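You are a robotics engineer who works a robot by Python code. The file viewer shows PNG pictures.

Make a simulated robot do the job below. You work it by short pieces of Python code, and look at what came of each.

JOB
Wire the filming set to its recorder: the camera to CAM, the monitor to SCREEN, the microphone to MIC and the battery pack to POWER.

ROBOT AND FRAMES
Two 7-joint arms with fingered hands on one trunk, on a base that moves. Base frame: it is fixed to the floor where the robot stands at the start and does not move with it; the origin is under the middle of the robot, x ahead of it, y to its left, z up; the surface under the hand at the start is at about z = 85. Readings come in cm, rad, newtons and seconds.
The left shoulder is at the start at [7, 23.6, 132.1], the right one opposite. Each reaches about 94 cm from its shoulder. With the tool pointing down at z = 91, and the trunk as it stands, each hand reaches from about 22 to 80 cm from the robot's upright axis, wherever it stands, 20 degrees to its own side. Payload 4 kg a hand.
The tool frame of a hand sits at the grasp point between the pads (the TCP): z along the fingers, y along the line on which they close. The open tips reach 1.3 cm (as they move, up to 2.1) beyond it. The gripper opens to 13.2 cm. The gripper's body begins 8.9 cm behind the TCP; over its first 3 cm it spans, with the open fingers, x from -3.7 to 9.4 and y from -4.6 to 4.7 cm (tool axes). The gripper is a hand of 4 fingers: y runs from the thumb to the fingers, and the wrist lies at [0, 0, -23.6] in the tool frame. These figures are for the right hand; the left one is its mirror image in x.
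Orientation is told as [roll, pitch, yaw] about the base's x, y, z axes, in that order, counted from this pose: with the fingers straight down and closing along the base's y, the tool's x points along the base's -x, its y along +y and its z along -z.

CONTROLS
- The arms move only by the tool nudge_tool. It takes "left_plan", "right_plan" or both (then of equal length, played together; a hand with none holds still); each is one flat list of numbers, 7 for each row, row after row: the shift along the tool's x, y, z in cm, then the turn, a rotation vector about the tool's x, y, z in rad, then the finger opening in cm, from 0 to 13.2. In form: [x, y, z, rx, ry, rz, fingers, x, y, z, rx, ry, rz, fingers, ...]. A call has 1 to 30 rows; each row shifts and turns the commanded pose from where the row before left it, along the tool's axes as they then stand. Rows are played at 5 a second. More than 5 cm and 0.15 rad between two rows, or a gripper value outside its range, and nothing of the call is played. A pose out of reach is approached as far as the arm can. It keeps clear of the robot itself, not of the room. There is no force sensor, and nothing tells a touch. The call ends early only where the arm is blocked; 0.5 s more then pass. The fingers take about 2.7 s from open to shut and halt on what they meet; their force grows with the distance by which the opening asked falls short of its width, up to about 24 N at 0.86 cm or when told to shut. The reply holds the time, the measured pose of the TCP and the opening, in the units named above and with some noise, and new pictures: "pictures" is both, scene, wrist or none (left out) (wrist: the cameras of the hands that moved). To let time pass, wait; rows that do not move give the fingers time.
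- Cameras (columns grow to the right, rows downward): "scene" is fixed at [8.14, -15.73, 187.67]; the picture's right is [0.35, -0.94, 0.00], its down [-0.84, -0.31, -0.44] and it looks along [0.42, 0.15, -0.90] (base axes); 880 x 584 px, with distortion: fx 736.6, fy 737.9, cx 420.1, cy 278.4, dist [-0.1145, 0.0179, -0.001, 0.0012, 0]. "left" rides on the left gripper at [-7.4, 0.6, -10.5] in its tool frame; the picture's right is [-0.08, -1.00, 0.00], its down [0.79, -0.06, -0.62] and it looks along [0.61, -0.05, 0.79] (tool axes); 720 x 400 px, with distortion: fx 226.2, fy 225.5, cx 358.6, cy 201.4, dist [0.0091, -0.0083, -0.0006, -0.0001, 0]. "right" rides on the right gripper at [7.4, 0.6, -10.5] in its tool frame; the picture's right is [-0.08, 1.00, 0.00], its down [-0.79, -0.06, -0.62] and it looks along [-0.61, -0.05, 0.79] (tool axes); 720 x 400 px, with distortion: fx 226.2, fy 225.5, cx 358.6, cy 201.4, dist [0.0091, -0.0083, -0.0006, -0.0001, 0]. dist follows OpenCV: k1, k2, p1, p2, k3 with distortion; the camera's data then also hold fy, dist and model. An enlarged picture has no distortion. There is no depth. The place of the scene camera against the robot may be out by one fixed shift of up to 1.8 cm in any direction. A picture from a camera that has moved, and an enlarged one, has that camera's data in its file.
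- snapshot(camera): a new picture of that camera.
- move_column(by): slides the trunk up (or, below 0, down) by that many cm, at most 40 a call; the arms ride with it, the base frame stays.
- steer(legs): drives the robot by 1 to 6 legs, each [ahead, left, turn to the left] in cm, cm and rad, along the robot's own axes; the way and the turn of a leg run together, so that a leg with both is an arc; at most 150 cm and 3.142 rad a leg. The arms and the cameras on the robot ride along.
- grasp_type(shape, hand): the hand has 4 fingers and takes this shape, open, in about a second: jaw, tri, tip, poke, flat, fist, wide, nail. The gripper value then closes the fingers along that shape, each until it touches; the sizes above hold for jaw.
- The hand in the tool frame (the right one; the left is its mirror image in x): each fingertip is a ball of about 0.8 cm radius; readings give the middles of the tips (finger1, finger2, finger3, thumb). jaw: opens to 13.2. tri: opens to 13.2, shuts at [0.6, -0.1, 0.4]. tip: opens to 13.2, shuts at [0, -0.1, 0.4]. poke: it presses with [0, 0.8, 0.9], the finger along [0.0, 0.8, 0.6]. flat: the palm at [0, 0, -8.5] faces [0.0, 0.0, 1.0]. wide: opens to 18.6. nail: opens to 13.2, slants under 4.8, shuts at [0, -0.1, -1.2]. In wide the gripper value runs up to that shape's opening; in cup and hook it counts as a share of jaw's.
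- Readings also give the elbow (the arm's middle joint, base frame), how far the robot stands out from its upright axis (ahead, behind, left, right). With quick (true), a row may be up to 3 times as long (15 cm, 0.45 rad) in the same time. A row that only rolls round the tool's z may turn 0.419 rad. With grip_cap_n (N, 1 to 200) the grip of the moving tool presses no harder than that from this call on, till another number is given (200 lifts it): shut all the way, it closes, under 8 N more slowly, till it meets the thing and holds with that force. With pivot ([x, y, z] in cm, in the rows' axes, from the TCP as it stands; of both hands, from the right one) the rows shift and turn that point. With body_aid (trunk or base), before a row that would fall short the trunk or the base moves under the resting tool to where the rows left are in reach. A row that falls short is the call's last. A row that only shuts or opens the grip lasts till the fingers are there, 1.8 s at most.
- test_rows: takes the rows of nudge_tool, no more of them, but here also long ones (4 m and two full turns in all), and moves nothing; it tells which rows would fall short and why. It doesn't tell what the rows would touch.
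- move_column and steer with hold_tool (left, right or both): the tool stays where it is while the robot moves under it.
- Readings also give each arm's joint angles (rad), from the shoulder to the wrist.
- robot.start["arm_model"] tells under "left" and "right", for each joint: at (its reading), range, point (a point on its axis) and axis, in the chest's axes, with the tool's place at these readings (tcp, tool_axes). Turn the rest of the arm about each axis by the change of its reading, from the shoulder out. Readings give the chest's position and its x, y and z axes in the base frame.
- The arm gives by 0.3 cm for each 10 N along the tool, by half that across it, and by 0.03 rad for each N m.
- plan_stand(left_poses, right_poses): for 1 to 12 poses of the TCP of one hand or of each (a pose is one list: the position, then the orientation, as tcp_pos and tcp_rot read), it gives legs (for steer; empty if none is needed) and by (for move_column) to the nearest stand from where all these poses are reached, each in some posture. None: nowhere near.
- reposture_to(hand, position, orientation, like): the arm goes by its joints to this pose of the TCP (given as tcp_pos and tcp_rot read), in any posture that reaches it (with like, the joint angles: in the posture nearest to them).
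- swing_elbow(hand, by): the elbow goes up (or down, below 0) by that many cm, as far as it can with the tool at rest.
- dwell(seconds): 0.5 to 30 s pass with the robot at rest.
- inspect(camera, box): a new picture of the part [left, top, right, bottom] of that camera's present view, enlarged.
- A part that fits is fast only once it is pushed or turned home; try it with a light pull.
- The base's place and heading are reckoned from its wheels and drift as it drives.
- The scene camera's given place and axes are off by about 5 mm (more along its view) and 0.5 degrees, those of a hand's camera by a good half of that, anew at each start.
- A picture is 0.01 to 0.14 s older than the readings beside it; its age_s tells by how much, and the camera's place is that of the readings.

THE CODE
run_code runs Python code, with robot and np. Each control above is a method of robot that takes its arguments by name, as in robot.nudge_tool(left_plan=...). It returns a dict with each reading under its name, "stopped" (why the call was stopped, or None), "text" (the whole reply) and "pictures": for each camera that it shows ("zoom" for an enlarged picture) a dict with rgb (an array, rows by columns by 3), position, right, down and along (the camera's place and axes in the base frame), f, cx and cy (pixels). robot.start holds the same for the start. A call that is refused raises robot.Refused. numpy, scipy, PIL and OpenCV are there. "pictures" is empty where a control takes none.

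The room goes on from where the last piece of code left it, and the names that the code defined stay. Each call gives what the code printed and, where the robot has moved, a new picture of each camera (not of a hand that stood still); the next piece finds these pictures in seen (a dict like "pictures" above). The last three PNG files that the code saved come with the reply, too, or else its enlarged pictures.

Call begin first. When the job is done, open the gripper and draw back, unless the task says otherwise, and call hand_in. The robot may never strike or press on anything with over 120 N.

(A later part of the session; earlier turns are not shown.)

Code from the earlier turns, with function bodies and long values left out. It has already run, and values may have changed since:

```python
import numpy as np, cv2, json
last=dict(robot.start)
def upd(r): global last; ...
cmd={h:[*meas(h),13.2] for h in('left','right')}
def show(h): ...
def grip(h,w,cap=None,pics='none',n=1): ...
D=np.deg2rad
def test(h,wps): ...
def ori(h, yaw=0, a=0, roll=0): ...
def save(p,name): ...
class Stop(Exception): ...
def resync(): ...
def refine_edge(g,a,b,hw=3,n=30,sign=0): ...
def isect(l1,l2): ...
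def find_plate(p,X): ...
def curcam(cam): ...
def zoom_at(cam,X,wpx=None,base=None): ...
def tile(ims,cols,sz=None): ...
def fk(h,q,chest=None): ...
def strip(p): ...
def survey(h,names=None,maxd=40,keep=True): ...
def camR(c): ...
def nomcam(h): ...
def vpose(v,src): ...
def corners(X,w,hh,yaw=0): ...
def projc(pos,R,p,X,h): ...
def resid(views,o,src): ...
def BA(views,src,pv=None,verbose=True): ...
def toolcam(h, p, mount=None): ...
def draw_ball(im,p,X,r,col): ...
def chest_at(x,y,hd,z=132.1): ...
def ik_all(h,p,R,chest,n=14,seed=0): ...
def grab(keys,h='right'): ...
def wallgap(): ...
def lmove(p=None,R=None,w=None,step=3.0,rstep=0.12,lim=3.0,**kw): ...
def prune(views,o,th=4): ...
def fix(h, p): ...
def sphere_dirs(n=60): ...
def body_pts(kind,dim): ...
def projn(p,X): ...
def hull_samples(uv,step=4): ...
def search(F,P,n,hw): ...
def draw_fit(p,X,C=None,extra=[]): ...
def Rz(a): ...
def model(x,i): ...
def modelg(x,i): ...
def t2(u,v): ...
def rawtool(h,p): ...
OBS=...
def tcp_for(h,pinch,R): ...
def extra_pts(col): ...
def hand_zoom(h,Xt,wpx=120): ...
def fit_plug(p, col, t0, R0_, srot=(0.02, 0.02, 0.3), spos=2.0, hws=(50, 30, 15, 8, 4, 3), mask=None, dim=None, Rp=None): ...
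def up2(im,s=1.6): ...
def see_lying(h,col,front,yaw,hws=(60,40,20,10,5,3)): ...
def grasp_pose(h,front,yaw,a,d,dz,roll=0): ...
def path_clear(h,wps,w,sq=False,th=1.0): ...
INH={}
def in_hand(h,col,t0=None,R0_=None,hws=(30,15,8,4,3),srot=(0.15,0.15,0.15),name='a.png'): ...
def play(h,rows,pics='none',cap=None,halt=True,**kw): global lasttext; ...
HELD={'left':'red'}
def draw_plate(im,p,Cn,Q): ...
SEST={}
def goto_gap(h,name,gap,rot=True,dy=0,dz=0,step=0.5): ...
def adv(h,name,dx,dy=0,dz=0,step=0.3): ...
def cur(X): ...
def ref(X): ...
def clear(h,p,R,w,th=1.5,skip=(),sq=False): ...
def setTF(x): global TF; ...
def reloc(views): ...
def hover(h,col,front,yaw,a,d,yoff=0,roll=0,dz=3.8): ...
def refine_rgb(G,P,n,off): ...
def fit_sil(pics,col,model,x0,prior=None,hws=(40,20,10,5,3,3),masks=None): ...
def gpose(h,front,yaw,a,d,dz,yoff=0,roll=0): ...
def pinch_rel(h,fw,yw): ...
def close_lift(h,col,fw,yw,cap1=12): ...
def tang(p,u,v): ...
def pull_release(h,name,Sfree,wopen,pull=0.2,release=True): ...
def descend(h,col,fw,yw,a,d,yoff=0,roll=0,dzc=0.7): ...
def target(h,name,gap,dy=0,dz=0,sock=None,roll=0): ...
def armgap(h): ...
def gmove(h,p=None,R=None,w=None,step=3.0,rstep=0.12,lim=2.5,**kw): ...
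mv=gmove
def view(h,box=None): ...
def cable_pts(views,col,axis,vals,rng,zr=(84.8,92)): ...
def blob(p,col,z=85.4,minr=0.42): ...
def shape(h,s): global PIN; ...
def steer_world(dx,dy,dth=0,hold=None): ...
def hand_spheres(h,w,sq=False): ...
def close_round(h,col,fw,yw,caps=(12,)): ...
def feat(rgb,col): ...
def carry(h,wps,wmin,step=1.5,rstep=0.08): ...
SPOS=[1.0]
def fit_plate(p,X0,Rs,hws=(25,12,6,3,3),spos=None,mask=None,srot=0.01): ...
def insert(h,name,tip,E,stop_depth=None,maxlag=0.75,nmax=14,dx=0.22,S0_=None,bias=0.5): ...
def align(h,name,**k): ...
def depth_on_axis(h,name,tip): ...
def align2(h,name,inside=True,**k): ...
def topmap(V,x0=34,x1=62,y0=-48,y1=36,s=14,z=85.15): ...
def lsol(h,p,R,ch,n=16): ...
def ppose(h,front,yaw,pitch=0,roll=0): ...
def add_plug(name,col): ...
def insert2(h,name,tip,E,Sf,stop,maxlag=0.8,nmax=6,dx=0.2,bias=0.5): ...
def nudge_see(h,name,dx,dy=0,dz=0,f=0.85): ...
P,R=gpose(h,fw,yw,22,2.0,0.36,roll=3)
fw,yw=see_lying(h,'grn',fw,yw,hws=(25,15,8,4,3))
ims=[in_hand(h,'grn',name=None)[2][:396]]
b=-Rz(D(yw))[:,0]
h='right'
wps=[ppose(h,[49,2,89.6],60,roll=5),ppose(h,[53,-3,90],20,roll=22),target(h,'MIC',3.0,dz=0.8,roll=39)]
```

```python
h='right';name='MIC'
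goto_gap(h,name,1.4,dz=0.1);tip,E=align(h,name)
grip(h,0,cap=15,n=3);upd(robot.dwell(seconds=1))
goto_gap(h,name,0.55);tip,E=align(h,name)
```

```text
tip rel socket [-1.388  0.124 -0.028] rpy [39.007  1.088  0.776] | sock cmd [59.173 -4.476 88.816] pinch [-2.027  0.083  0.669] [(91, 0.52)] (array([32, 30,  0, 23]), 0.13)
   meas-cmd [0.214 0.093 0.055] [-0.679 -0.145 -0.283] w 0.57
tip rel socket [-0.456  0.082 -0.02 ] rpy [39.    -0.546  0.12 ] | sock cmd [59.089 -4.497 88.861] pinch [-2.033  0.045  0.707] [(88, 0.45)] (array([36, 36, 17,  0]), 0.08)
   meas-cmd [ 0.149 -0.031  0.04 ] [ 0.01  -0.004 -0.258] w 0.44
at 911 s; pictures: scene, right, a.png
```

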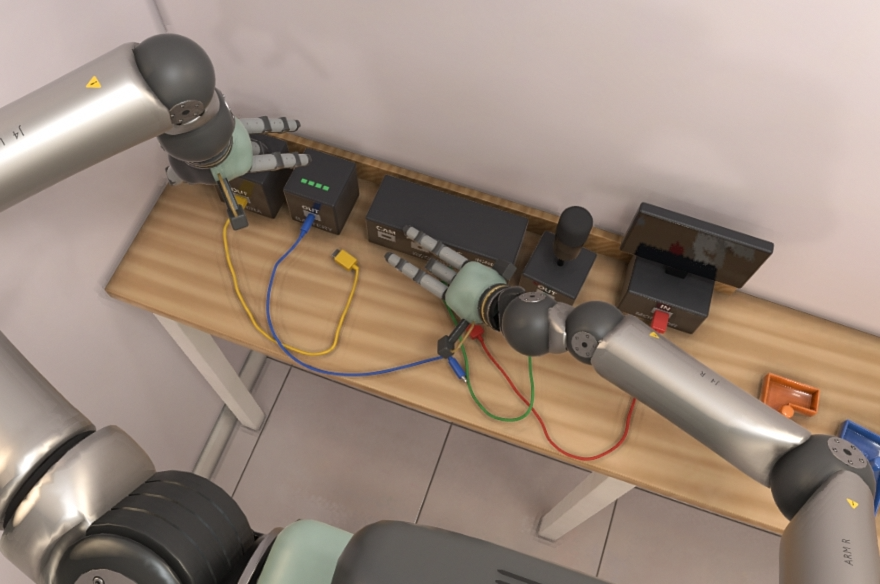

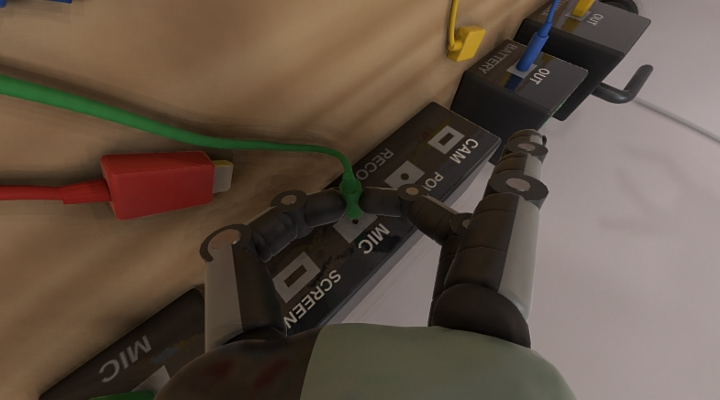

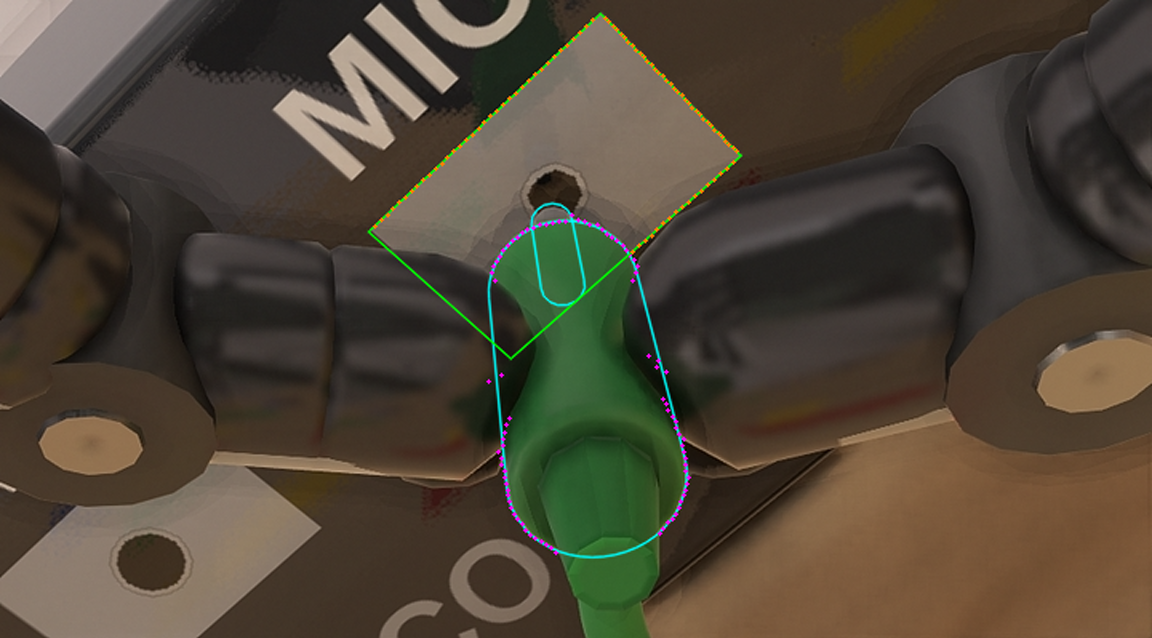

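```python
h='right';name='MIC'
tip,E,Sf=insert(h,name,tip,E,stop_depth=0.45,nmax=7,maxlag=0.5)
```

```text
step 0.3 -0.08 0.02 lag before 0.0
tip rel socket [-0.155 -0.055 -0.004] rpy [39.004 -0.977 -0.236] | sock cmd [59.124 -4.453 88.879] pinch [-2.061  0.045  0.723] [(89, 0.55)] (array([36, 36,  6,  0]), 0.07)
   meas-cmd [ 0.17  -0.035  0.01 ] [ 0.01  -0.004 -0.258] w 0.44
step 0.22 0.06 0.0 lag before 0.03
tip rel socket [0.058 0.016 0.051] rpy [39.002 -0.821 -0.088] | sock cmd [59.128 -4.467 88.829] pinch [-2.062  0.044  0.71 ] [(86, 0.47)] (array([34, 36,  0,  0]), 0.05)
   meas-cmd [ 0.239  0.042 -0.004] [ 0.01  -0.004 -0.258] w 0.44
step 0.22 -0.02 -0.05 lag before 0.04
tip rel socket [ 0.272  0.003 -0.017] rpy [38.994 -0.117  0.908] | sock cmd [59.116 -4.408 88.795] pinch [-2.057  0.047  0.721] [(86, 0.37)] (array([32, 33,  0,  0]), 0.05)
   meas-cmd [ 0.119 -0.08   0.137] [ 0.01  -0.004 -0.258] w 0.44
step 0.22 0.04 -0.02 lag before 0.03
tip rel socket [ 0.292 -0.006  0.   ] rpy [38.999 -1.055  0.428] | sock cmd [59.244 -4.416 88.858] pinch [-1.972  0.037  0.671] [(89, 0.32)] (array([32, 34,  1,  0]), 0.04)
   meas-cmd [ 0.079  0.086 -0.076] [-0.171  0.051 -0.122] w 0.45
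step 0.22 0.02 0.02 lag before 0.15
tip rel socket [ 0.402 -0.    -0.004] rpy [39.02  -1.413 -0.533] | sock cmd [59.362 -4.449 88.898] pinch [-1.97   0.034  0.685] [(87, 0.28)] (array([32, 34,  0,  0]), 0.05)
   meas-cmd [-0.041 -0.008  0.079] [-0.262  0.079 -0.154] w 0.45
step 0.22 -0.02 0.04 lag before 0.27
tip rel socket [ 0.578 -0.018  0.025] rpy [39.016 -0.874 -0.339] | sock cmd [59.416 -4.446 88.878] pinch [-1.987  0.038  0.683] [(86, 0.3)] (array([30, 30,  6,  0]), 0.04)
   meas-cmd [ 0.089  0.105 -0.25 ] [-0.203  0.27  -0.154] w 0.45
reached depth
lag [0.327 0.055 0.016]
at 918 s; pictures: scene, right, a.png
```

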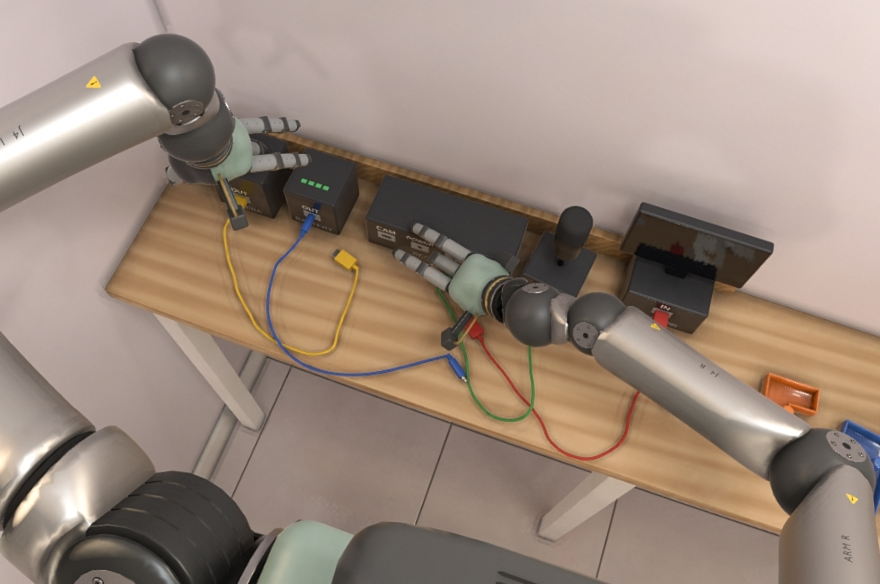

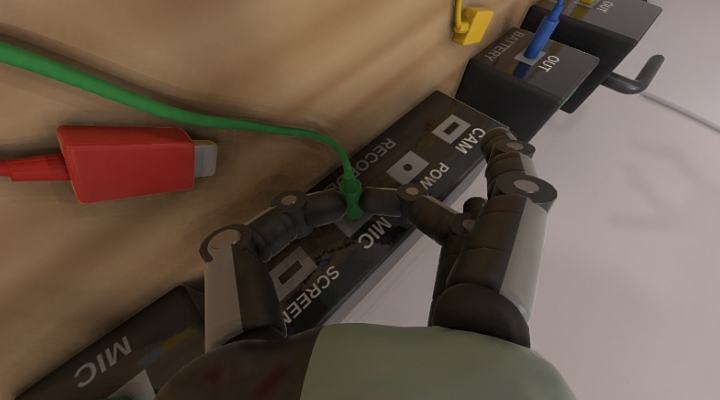

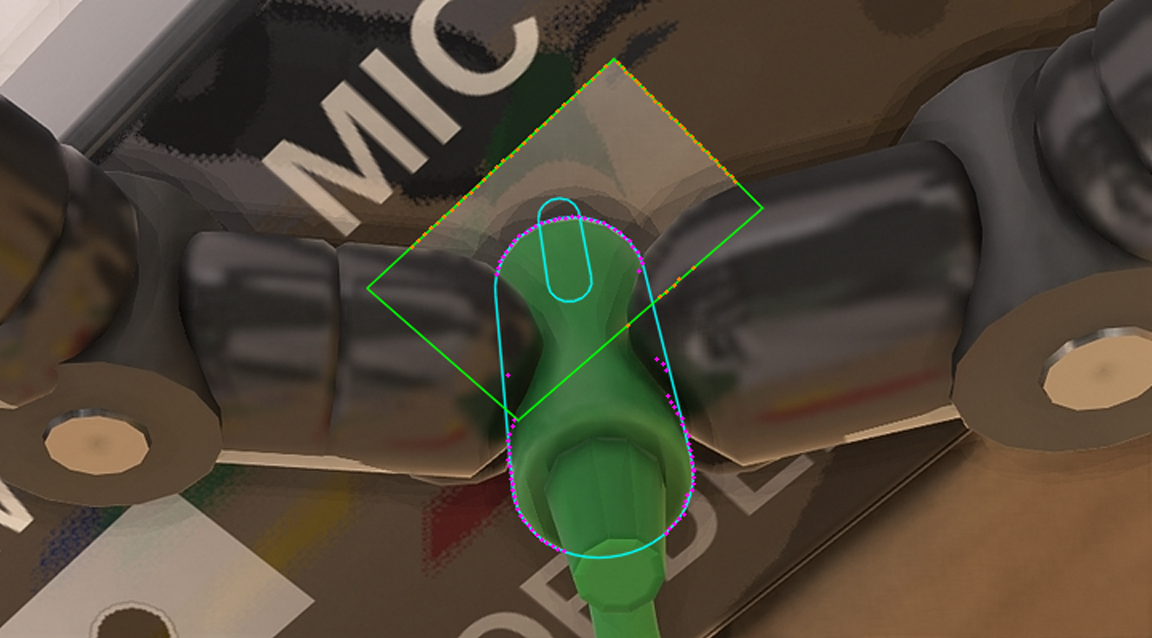

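```python
h='right';name='MIC'
tip,E=insert2(h,name,tip,E,Sf,1.2,maxlag=0.85,nmax=7)
```

```text
step 0.2 -0.01 0.02 lag before 0.33
tip rel socket [ 0.605 -0.026  0.04 ] rpy [39.012 -0.494 -0.048] | sock cmd [59.566 -4.445 88.869] pinch [-1.97   0.038  0.667] [(87, 0.3)] (array([29, 29,  2,  0]), 0.05)
   meas-cmd [-0.061 -0.03   0.095] [-0.084  0.338  0.178] w 0.44
   => depth on axis 0.714
step 0.2 -0.0 -0.0 lag before 0.37
tip rel socket [ 0.8   -0.002 -0.005] rpy [39.017 -0.496 -0.66 ] | sock cmd [59.559 -4.504 88.908] pinch [-1.954  0.041  0.672] [(85, 0.33)] (array([28, 28,  2,  0]), 0.04)
   meas-cmd [-0.161  0.134  0.005] [-0.084  0.338  0.178] w 0.46
   => depth on axis 0.794
step 0.2 -0.02 -0.0 lag before 0.48
tip rel socket [ 0.807 -0.014  0.013] rpy [39.018 -0.266 -0.674] | sock cmd [59.693 -4.524 88.883] pinch [-1.898  0.044  0.662] [(86, 0.3)] (array([27, 27,  1,  0]), 0.04)
   meas-cmd [-0.301  0.138 -0.065] [-0.084  0.338  0.278] w 0.47
   => depth on axis 0.849
step 0.2 -0.02 -0.01 lag before 0.56
tip rel socket [ 0.747 -0.04   0.053] rpy [39.017 -0.39  -0.563] | sock cmd [59.752 -4.504 88.818] pinch [-1.696  0.05   0.684] [(86, 0.27)] (array([25, 23,  0,  0]), 0.02)
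   meas-cmd [-0.28   0.112 -0.117] [-0.084  0.338  0.278] w 0.47
   => depth on axis 0.896
step 0.2 -0.02 -0.0 lag before 0.51
tip rel socket [ 0.974 -0.005 -0.017] rpy [39.019 -0.5   -0.868] | sock cmd [59.729 -4.57  88.886] pinch [-1.698  0.051  0.688] [(87, 0.33)] (array([24, 23,  0,  0]), 0.03)
   meas-cmd [-0.46   0.142  0.007] [-0.084  0.338  0.378] w 0.48
   => depth on axis 0.949
step 0.2 -0.03 -0.0 lag before 0.67
tip rel socket [ 0.921 -0.047  0.065] rpy [39.023 -1.265 -1.093] | sock cmd [59.802 -4.547 88.816] pinch [-1.508  0.054  0.717] [(90, 0.26)] (array([21, 19,  0,  0]), 0.02)
   meas-cmd [-0.4    0.161  0.067] [-0.084  0.338  0.378] w 0.49
   => depth on axis 1.097
step 0.2 -0.03 0.02 lag before 0.54
tip rel socket [ 1.19  -0.041  0.044] rpy [39.026 -1.582 -1.223] | sock cmd [59.732 -4.588 88.874] pinch [-1.503  0.054  0.72 ] [(91, 0.27)] (array([18, 17,  0,  3]), 0.03)
   meas-cmd [-0.31   0.145 -0.017] [-0.114  0.242  0.478] w 0.49
   => depth on axis 1.323
lag [ 0.511 -0.118  0.062]
at 925 s; pictures: scene, right, a.png
```

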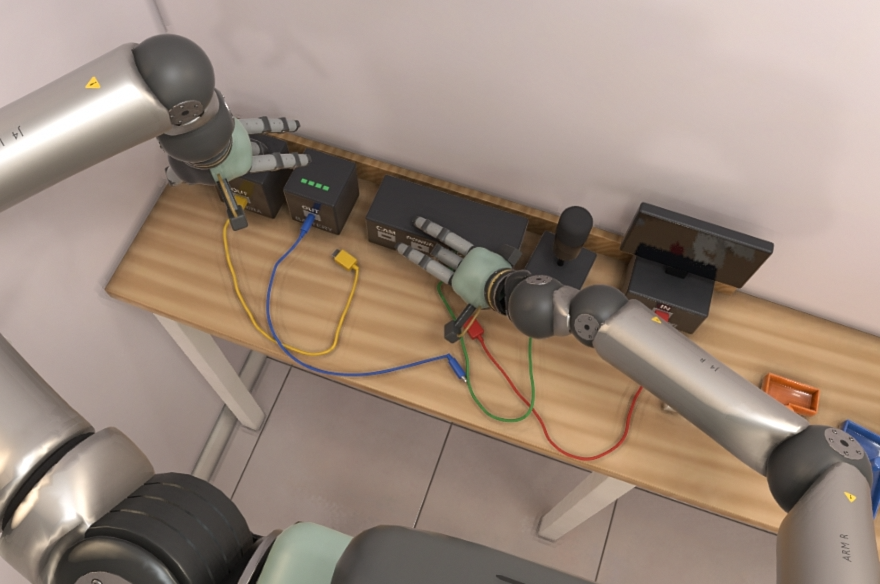

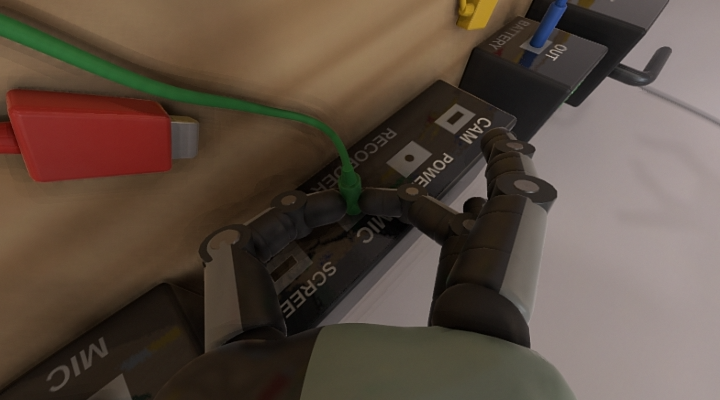

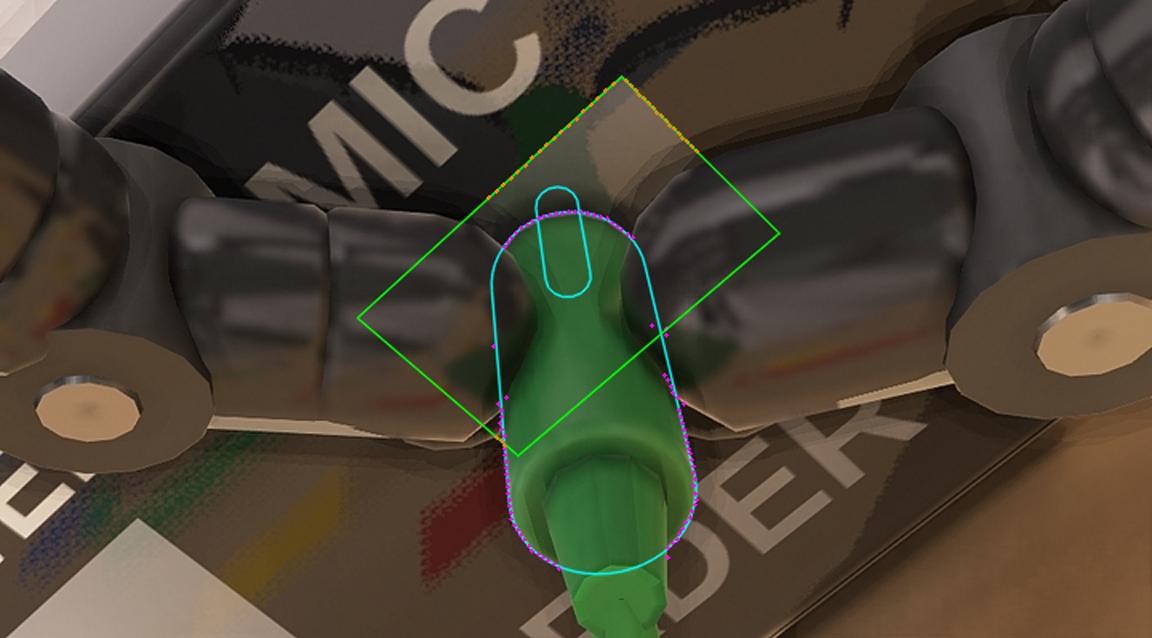

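```python
h='right';name='MIC';SPOS[0]=0.12
tip,E=nudge_see(h,name,0.15)
tip,E=nudge_see(h,name,-0.68,0.08,-0.04)
tip,E=nudge_see(h,name,-0.28)
tip,E=nudge_see(h,name,0.5)
ok=tip[0]>1.2
if ok:
    adv(h,name,-0.2);grip(h,2.1,n=3);upd(robot.dwell(seconds=0.7));tip,E=align2(h,name,hws=(14,8,5,3,3))
SPOS[0]=1.0
```

```text
tip rel socket [ 1.274 -0.025  0.018] rpy [39.018 -1.071 -0.898] | sock cmd [59.796 -4.592 88.881] pinch [-1.509  0.053  0.714] [(91, 0.29)] (array([17, 16,  0,  2]), 0.05)
   meas-cmd [-0.45   0.127  0.003] [-0.233  0.174  0.446] w 0.49
   => depth on axis 1.339
   lag [ 0.644 -0.104  0.044]
tip rel socket [ 1.246 -0.025  0.018] rpy [39.013 -0.799 -0.577] | sock cmd [59.186 -4.466 88.786] pinch [-1.553  0.061  0.763] [(90, 0.32)] (array([18, 16,  0,  5]), 0.06)
   meas-cmd [0.429 0.098 0.083] [ 0.098  0.283 -0.058] w 0.46
   => depth on axis 1.308
   lag [ 0.034  0.016 -0.052]
tip rel socket [ 1.243 -0.019  0.021] rpy [39.013 -1.123 -0.606] | sock cmd [58.944 -4.465 88.789] pinch [-1.584  0.063  0.774] [(89, 0.28)] (array([20, 17,  0,  3]), 0.08)
   meas-cmd [0.669 0.095 0.083] [ 0.039  0.092 -0.358] w 0.43
   => depth on axis 1.305
   lag [-0.207  0.014 -0.049]
tip rel socket [ 1.314 -0.016  0.001] rpy [39.02  -1.267 -0.927] | sock cmd [59.363 -4.483 88.81 ] pinch [-1.57   0.062  0.782] [(91, 0.29)] (array([18, 16,  0,  1]), 0.04)
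   meas-cmd [0.179 0.101 0.093] [0.156 0.474 0.142] w 0.43
   => depth on axis 1.336
   lag [ 0.251  0.011 -0.043]
tip rel socket [ 1.215 -0.026  0.027] rpy [39.012 -0.376 -0.375] | sock cmd [59.17  -4.468 88.809] pinch [-1.492  0.039  0.712] [(129, 0.21)] (array([31, 27,  1, 25]), 0.08)
   meas-cmd [0.239 0.149 0.133] [-0.022  0.215 -0.39 ] w 2.09
   => depth on axis 1.295
at 934 s; pictures: scene, right, a.png
```

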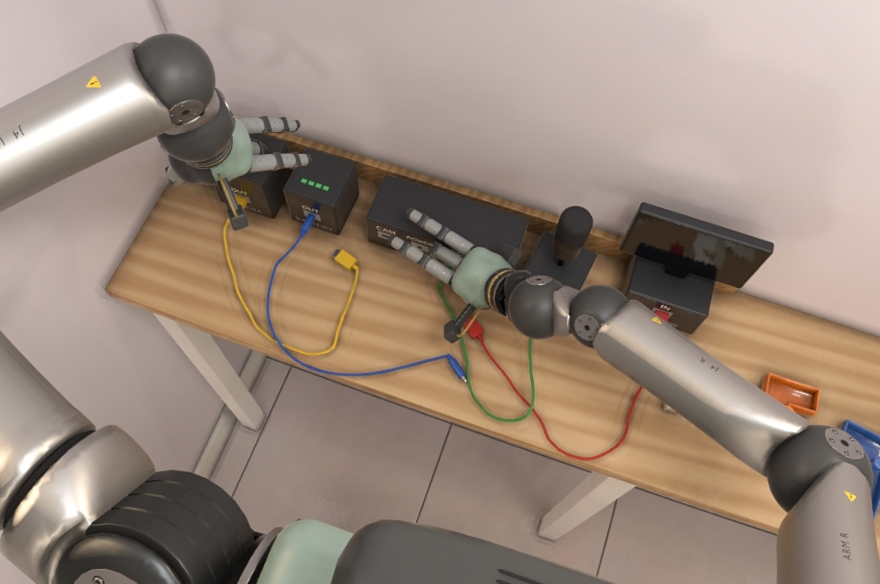

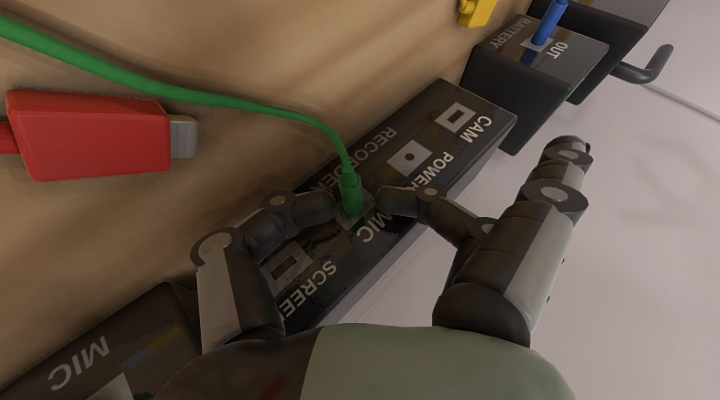

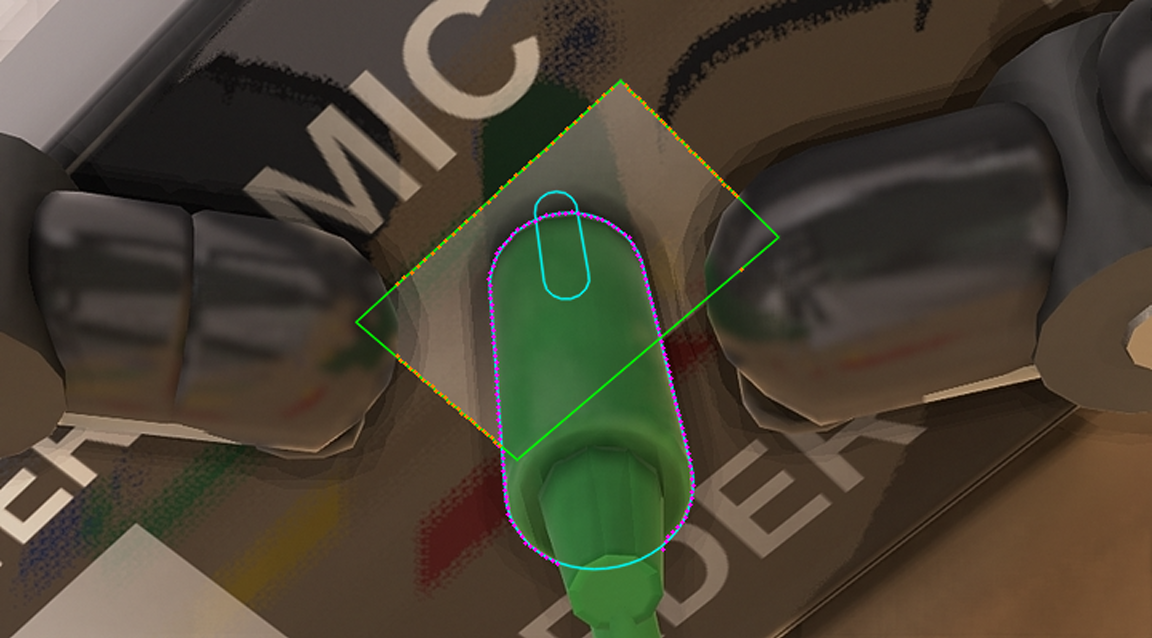

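```python
h='right'
P0=cmd[h][0].copy();R0=cmd[h][1].copy();z=R0[:,2]
wps=[(P0-1.6*z+[-0.4,0,0],R0),(P0-4*z+[-1.5,0,1],R0),(np.array([49,-6,98.]),ori(h,10,22,15)),(np.array([45,0,99.]),ori(h,20,10,0))]
path_clear(h,wps,2.1,th=1.5);test(h,wps)
for p_,R_ in wps: gmove(h,p_,R_,step=1.0 if p_[2]<95 else 2.5)
add_plug('MIC','grn');show(h)
V=view(h,[0,0,720,400]);save(topmap(V,x0=33,x1=61,y0=-28,y1=28,s=20),'a.png')
```

```text
path clearance {('rec', 'thumb'): 0.93, ('rec', 'f2'): 1.05}
every row is in reach
right fingertips at the last pose, as now bent (base frame): [[39.4, 8.9, 99.9], [44.4, 1.8, 100.2], [43.6, 10.5, 100.8], [45.7, -1.9, 100.4]]
right pos [45.07  0.18 99.01] rot [-0.002, -0.175, 0.345] w 2.13 cmd [45.  0. 99.] j [1.611, -0.368, -1.686, 1.227, -1.403, -0.089, 1.251] elb [37.63, -29.94, 133.18] t 941.6
at 942 s; pictures: scene, right, a.png
```

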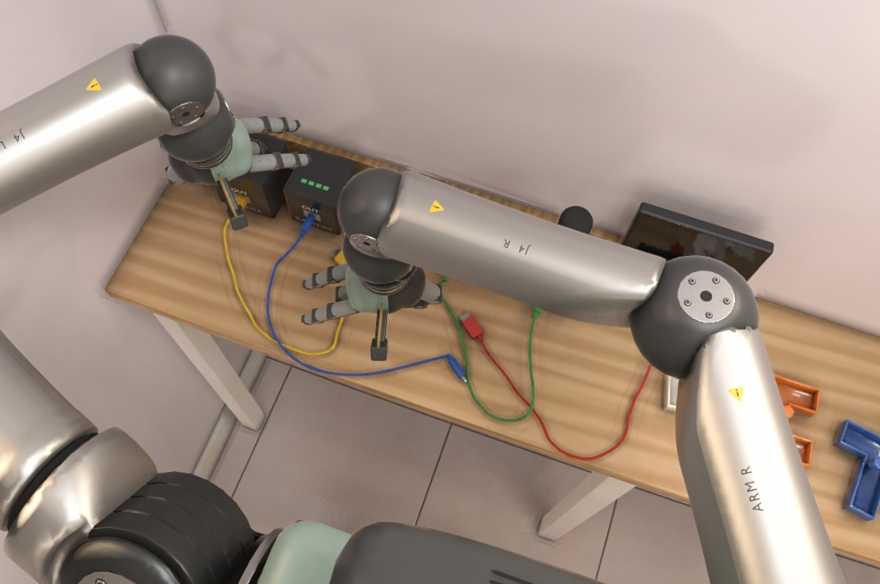

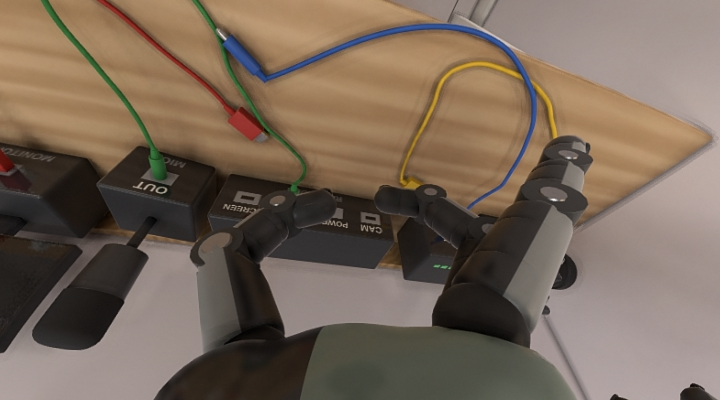

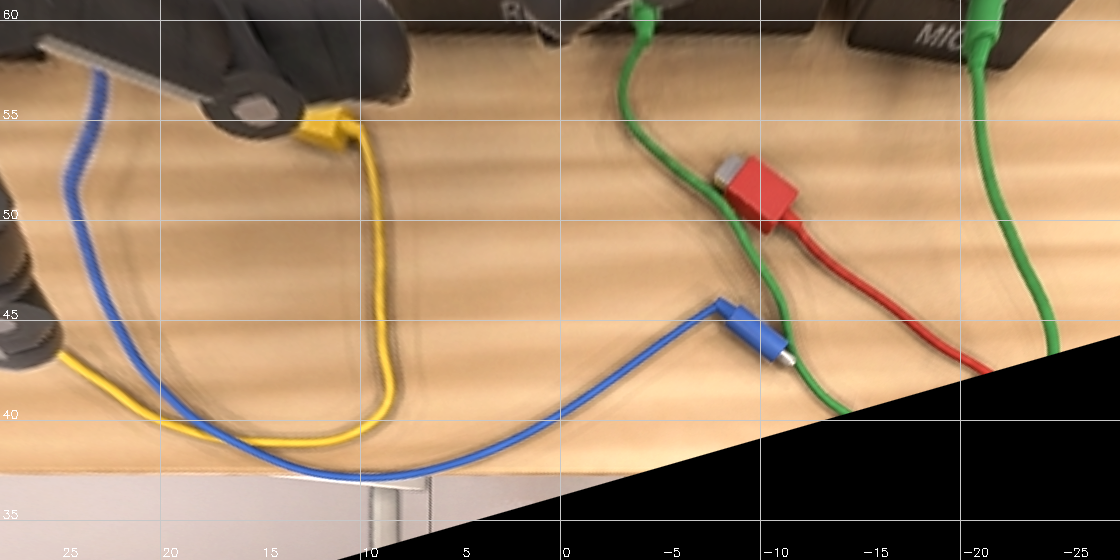

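```python
h='right'
OBS['redL']=([49.3,-11.8,84.82],[53.2,-7.8,86.0],0)
OBS['p_MIC1']=([54.2,-4.3,87.4],[56.3,-2.6,89.25],0);OBS['p_MIC2']=([50.5,-7,85.5],[54.2,-2.8,88],0)
gmove(h,[43,-5,99],ori(h,-10,15));shape(h,'tip');grip(h,0.4,n=4)
R=ori(h,-20,18);pin0=cur([47.5,-7.8,85.41+0.62]);P=tcp_for(h,pin0,R);print(clear(h,P,R,0.4,th=1.5))
wps=[(P+[-0.5,0,3.2],R)];path_clear(h,wps,0.4);test(h,wps)
for p_,R_ in wps: gmove(h,p_,R_,step=2)
fw,yw=see_lying(h,'blu',cur([43.3,-10.8,85.41]),-131);show(h)
V=view(h,[100,0,620,289]);save(topmap(V,x0=39,x1=54,y0=-16,y1=2,s=40),'b.png')
```

```text
[('table', 'thumb', 0.38), ('table', 'f1', 0.89), ('table', 'f2', 0.36), ('redL', 'thumb', 1.26), ('redL', 'f2', 0.93)]
path clearance {}
every row is in reach
right fingertips at the last pose, as now bent (base frame): [[48.3, 2.4, 90.2], [47.7, -7.2, 89.2], [52.4, 0.7, 91.5], [46.9, -9.3, 89.4]]
plug front (cmd frame) [ 43.006 -11.384  85.458] yaw -129.25 pitch 0.08 [(187, 0.07)]
right pos [47.19 -8.05 89.72] rot [-0.001, -0.31, -0.353] w 0.54 cmd [47.008 -8.207 89.623] j [1.627, -0.38, -2.077, 1.335, -1.222, -0.105, 2.091] elb [37.37, -30.09, 132.81] t 953.5
at 954 s; pictures: scene, right, a.png, b.png
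```

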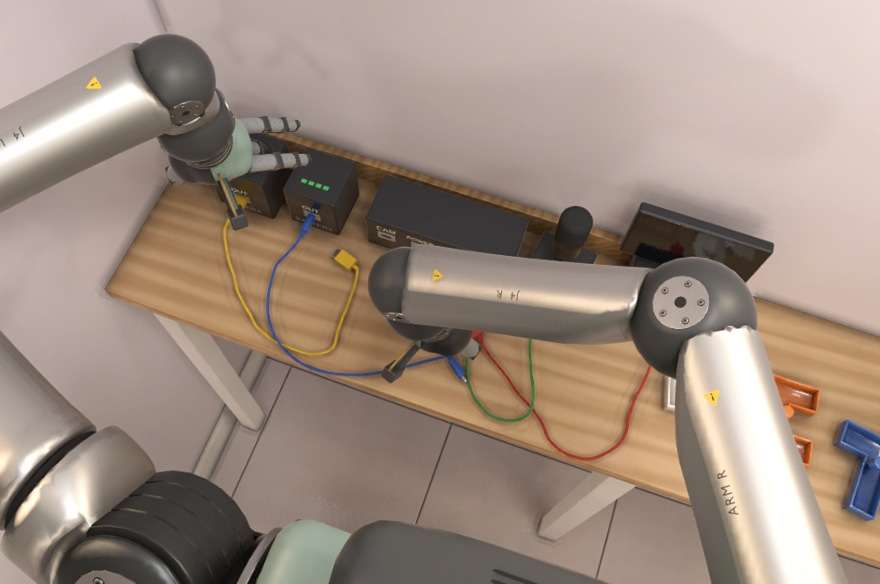

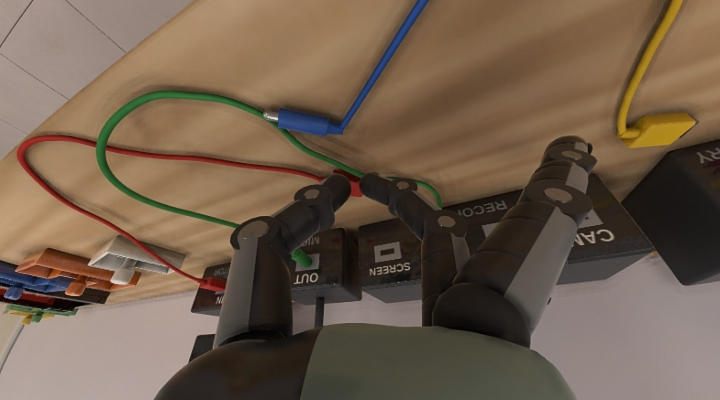

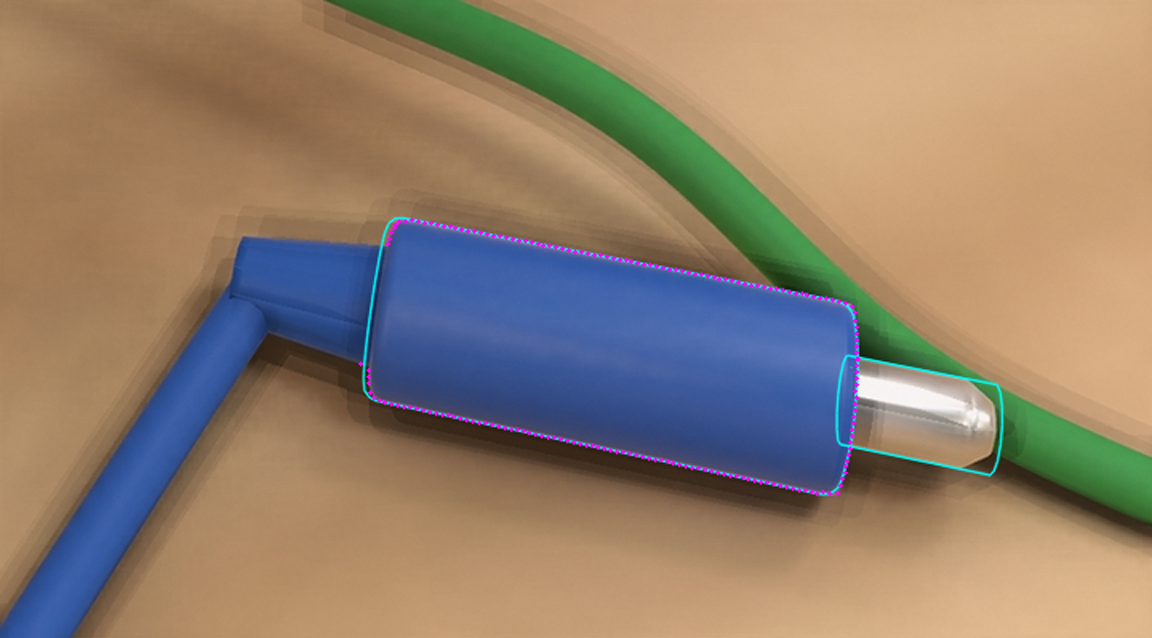

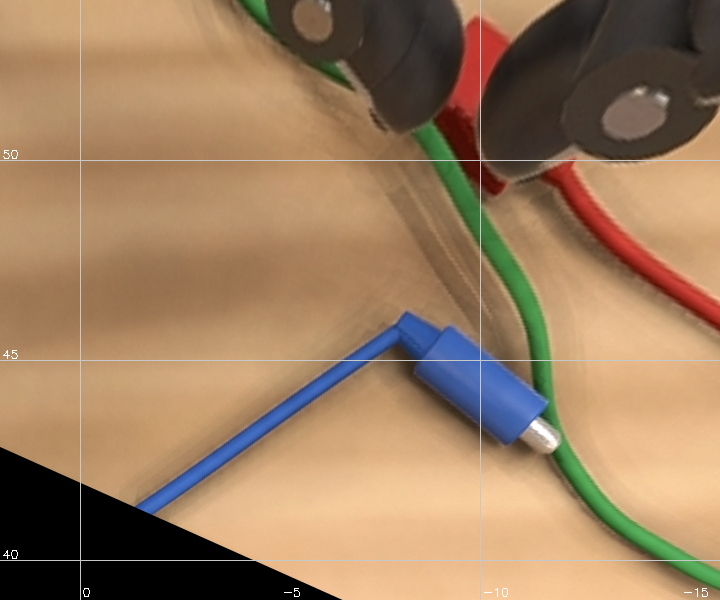

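```python
h='right';R=cmd[h][1]
boot=fw-4.0*Rz(D(yw))[:,0];print(boot)
pin0=boot+[1.65,1.15,0.62];P=tcp_for(h,pin0,R)
mv(h,P+[0,0,1.8],R,step=1);mv(h,P,R,step=0.4);show(h)
ims=[view(h,[150,40,600,290])['rgb']]
mv(h,P+[-3.5,-0.5,0],R,step=0.3)
ims.append(view(h,[150,40,600,290])['rgb'])
mv(h,P+[-3.0,-0.5,0],R,step=0.3);mv(h,P+[-3.0,-0.5,3.2],R,step=1)
V=view(h,[100,0,620,289]);save(topmap(V,x0=36,x1=51,y0=-16,y1=2,s=40),'a.png')
save(tile([i[:396] for i in ims],2),'b.png')
```

```text
[45.537 -8.287 85.458]
right pos [47.42 -6.91 86.45] rot [-0.001, -0.31, -0.353] w 0.57 cmd [47.092 -7.017 86.477] j [1.503, -0.403, -2.054, 1.208, -1.25, -0.188, 2.004] elb [36.94, -29.39, 128.93] t 956.3
at 963 s; pictures: scene, right, a.png, b.png
```

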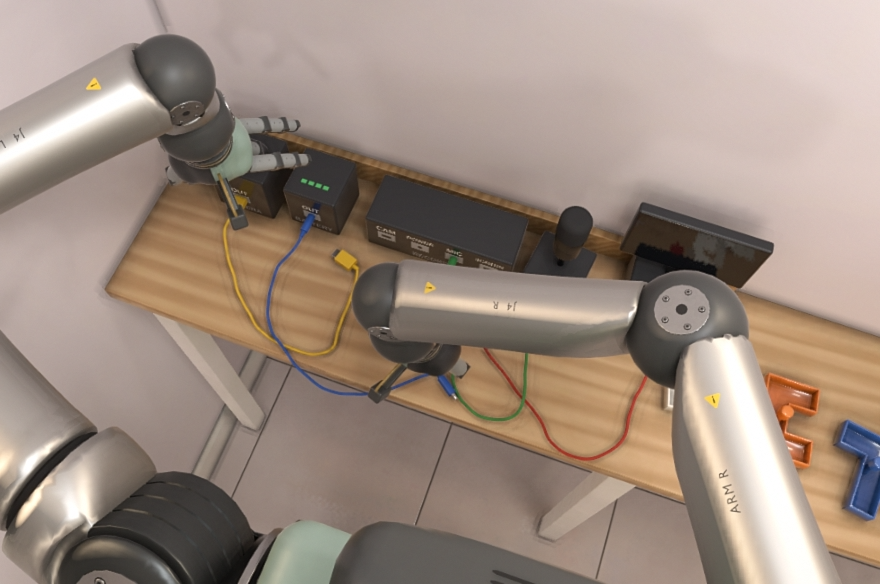

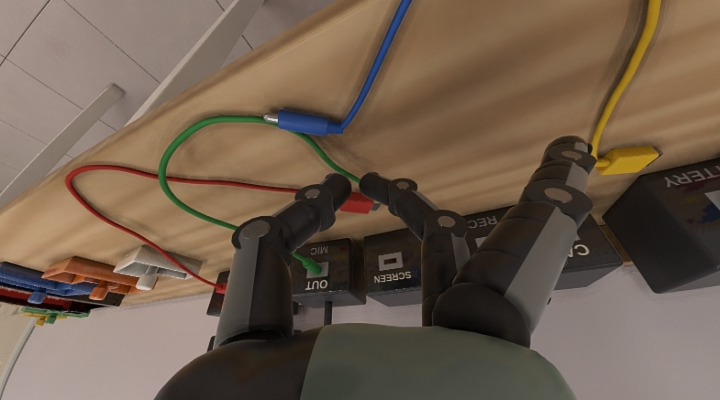

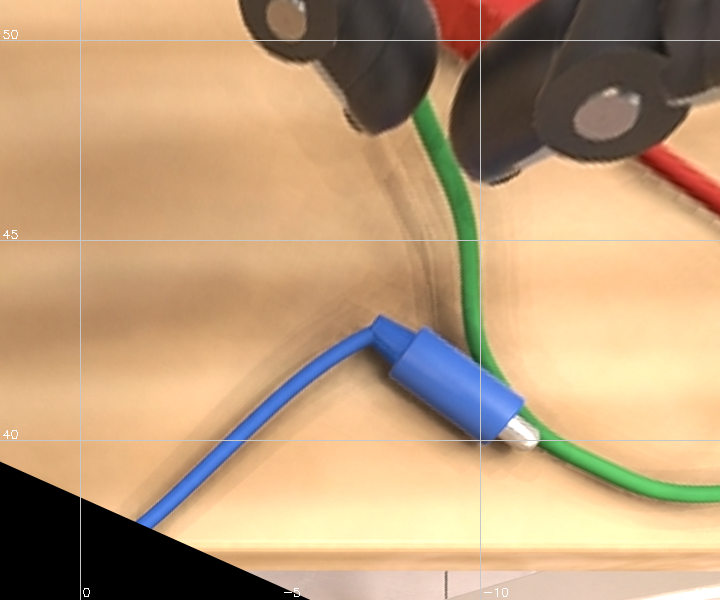

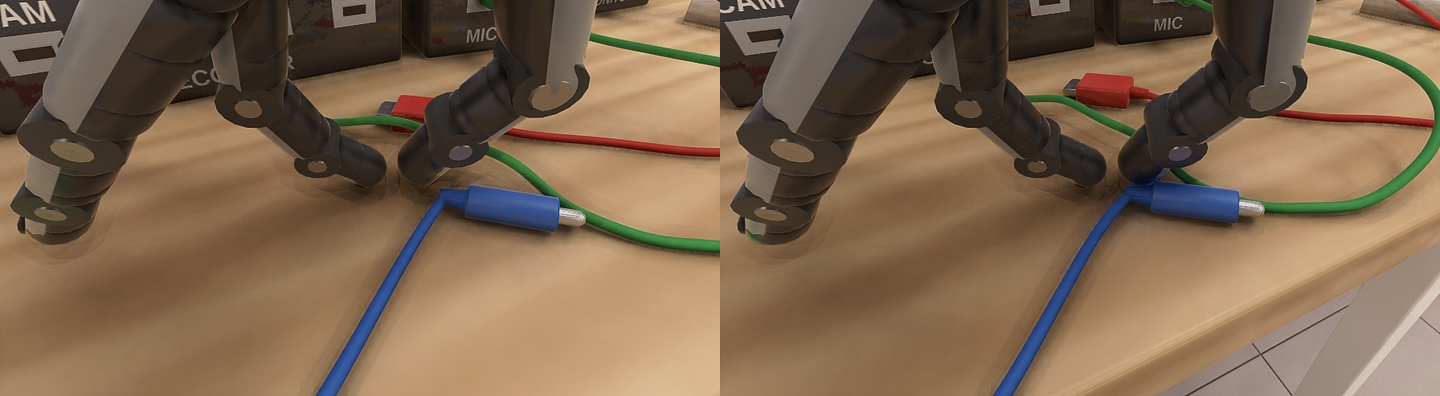

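```python
h='right'
gmove(h,cmd[h][0]+[0,0,7],step=3)
wr=[(np.array([42,-35,101.]),ori(h,30,22)),(np.array([40,-58,102.]),ori(h,45,22))]
for p_,R_ in wr: gmove(h,p_,R_,step=4.5,rstep=0.14)
show(h)
h='left';shape(h,'nail')
wl=[(np.array([49,10,105.]),ori(h,0,25)),(np.array([45,-3,97.]),ori(h,-70,22)),(np.array([43.5,-6,93.]),ori(h,-118,22))]
for p_,R_ in wl: gmove(h,p_,R_,w=2.3,step=4,rstep=0.14,lim=3.0)
show(h)
fw,yw=see_lying(h,'blu',cur([40.35,-10.7,85.41]),-129)
V=view(h,[100,0,620,289]);save(topmap(V,x0=34,x1=51,y0=-16,y1=2,s=36),'b.png')
```

```text
right pos [ 40.14 -57.96 102.22] rot [-0.004, -0.384, 0.779] w 0.45 cmd [ 40. -58. 102.] j [2.059, 1.649, -2.063, 2.279, -1.21, 0.021, -0.148] elb [6.7, -80.04, 131.01] t 969.5
left pos [43.54 -5.84 93.11] rot [0.003, 0.384, 1.082] w 2.34 cmd [43.5 -6.  93. ] j [1.789, 0.782, -2.183, 1.925, -0.864, 0.305, -0.93] elb [32.78, 24.86, 135.87] t 984.4
plug front (cmd frame) [ 40.364 -11.109  85.379] yaw -126.57 pitch -0.04 [(111, 0.23)]
at 985 s; pictures: scene, right, left, a.png, b.png
```

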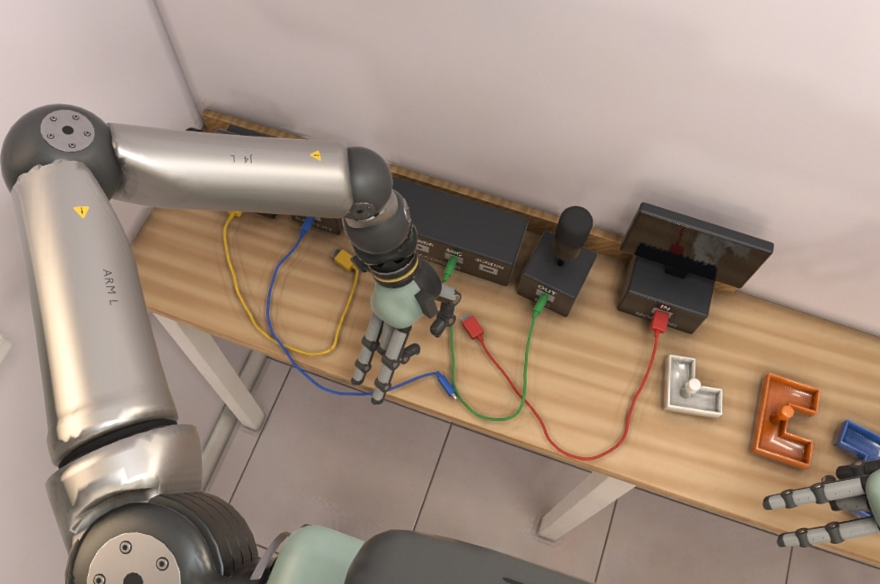

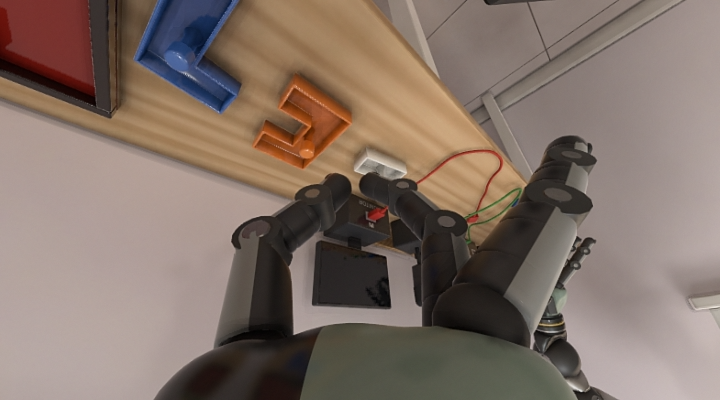

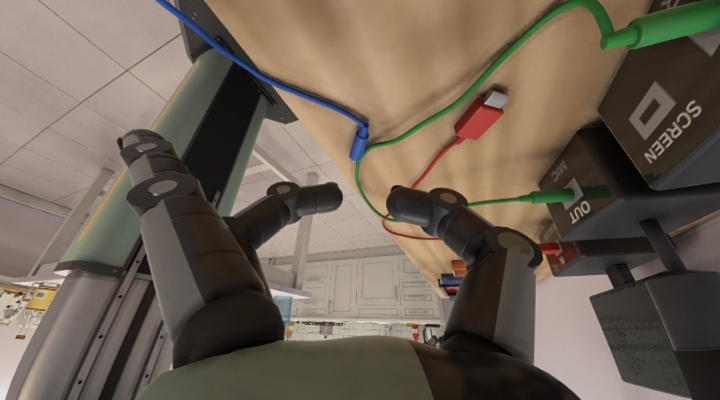

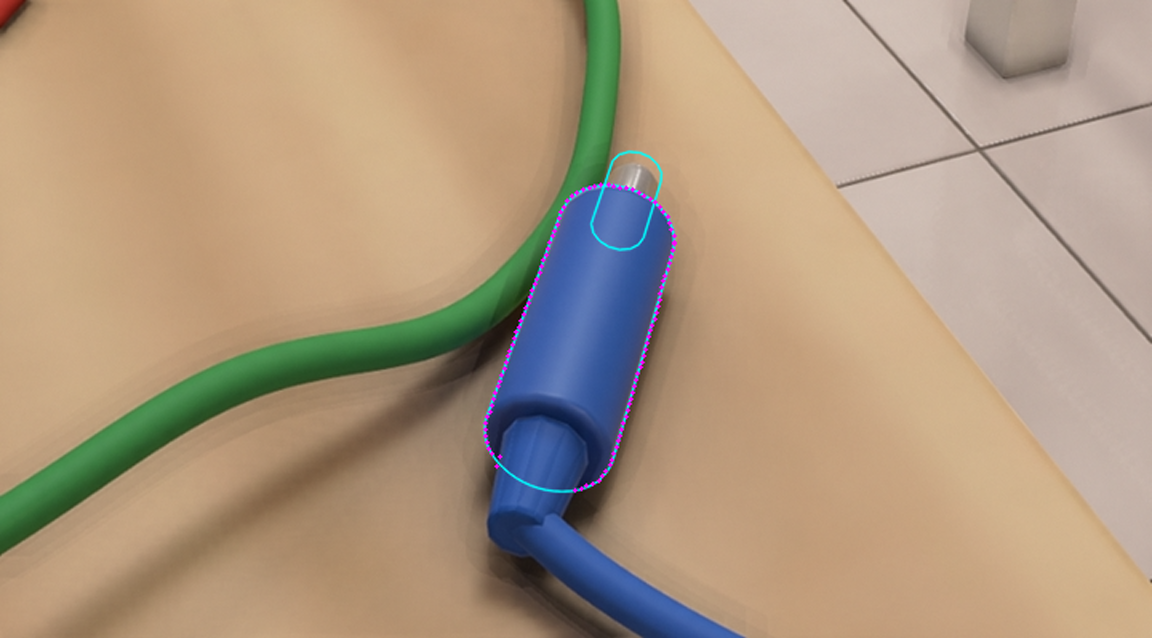

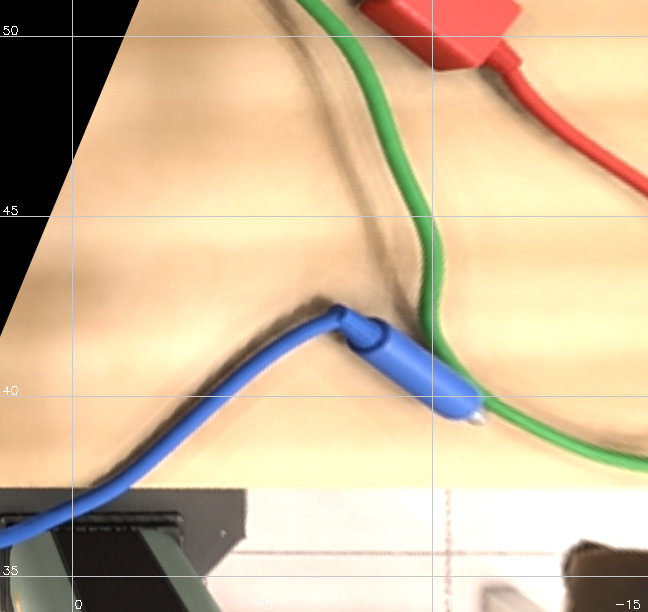

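```python
h='left';grip(h,3.2,n=2)
u=Rz(D(yw))[:,0];c0=fw-3.0*u+[0.1,0.75,0]
R=ori(h,-76,22,-2);P=tcp_for(h,c0+[0,0,3.5],R);print(clear(h,P-[0,0,2.8],R,3.2,th=1.2))
gmove(h,P,R,step=2);fw,yw=see_lying(h,'blu',fw,yw)
u=Rz(D(yw))[:,0];c0=fw-3.0*u+[0.1,0.75,0]
mv(h,tcp_for(h,c0+[0,0,1.9],R),R,step=1);ims=[view(h,[150,40,600,290])['rgb']]
mv(h,tcp_for(h,c0+[0,0,0.78],R),R,step=0.5);ims.append(view(h,[150,40,600,290])['rgb'])
fw,yw=see_lying(h,'blu',fw,yw,hws=(25,15,8,4,3));pinch_rel(h,fw,yw)
save(tile([i[:396] for i in ims],2),'b.png')
```

```text
[('table', 'thumb', 0.35), ('table', 'f2', 0.5)]
plug front (cmd frame) [ 40.448 -10.991  85.379] yaw -127.17 pitch 0.06 [(154, 0.15)]
plug front (cmd frame) [ 40.411 -11.016  85.449] yaw -126.97 pitch -0.11 [(117, 0.13)]
pinch rel plug front [-3.702 -0.346  0.71 ] meas-cmd [-0.023  0.218 -0.118]
at 993 s; pictures: scene, left, a.png, b.png
```

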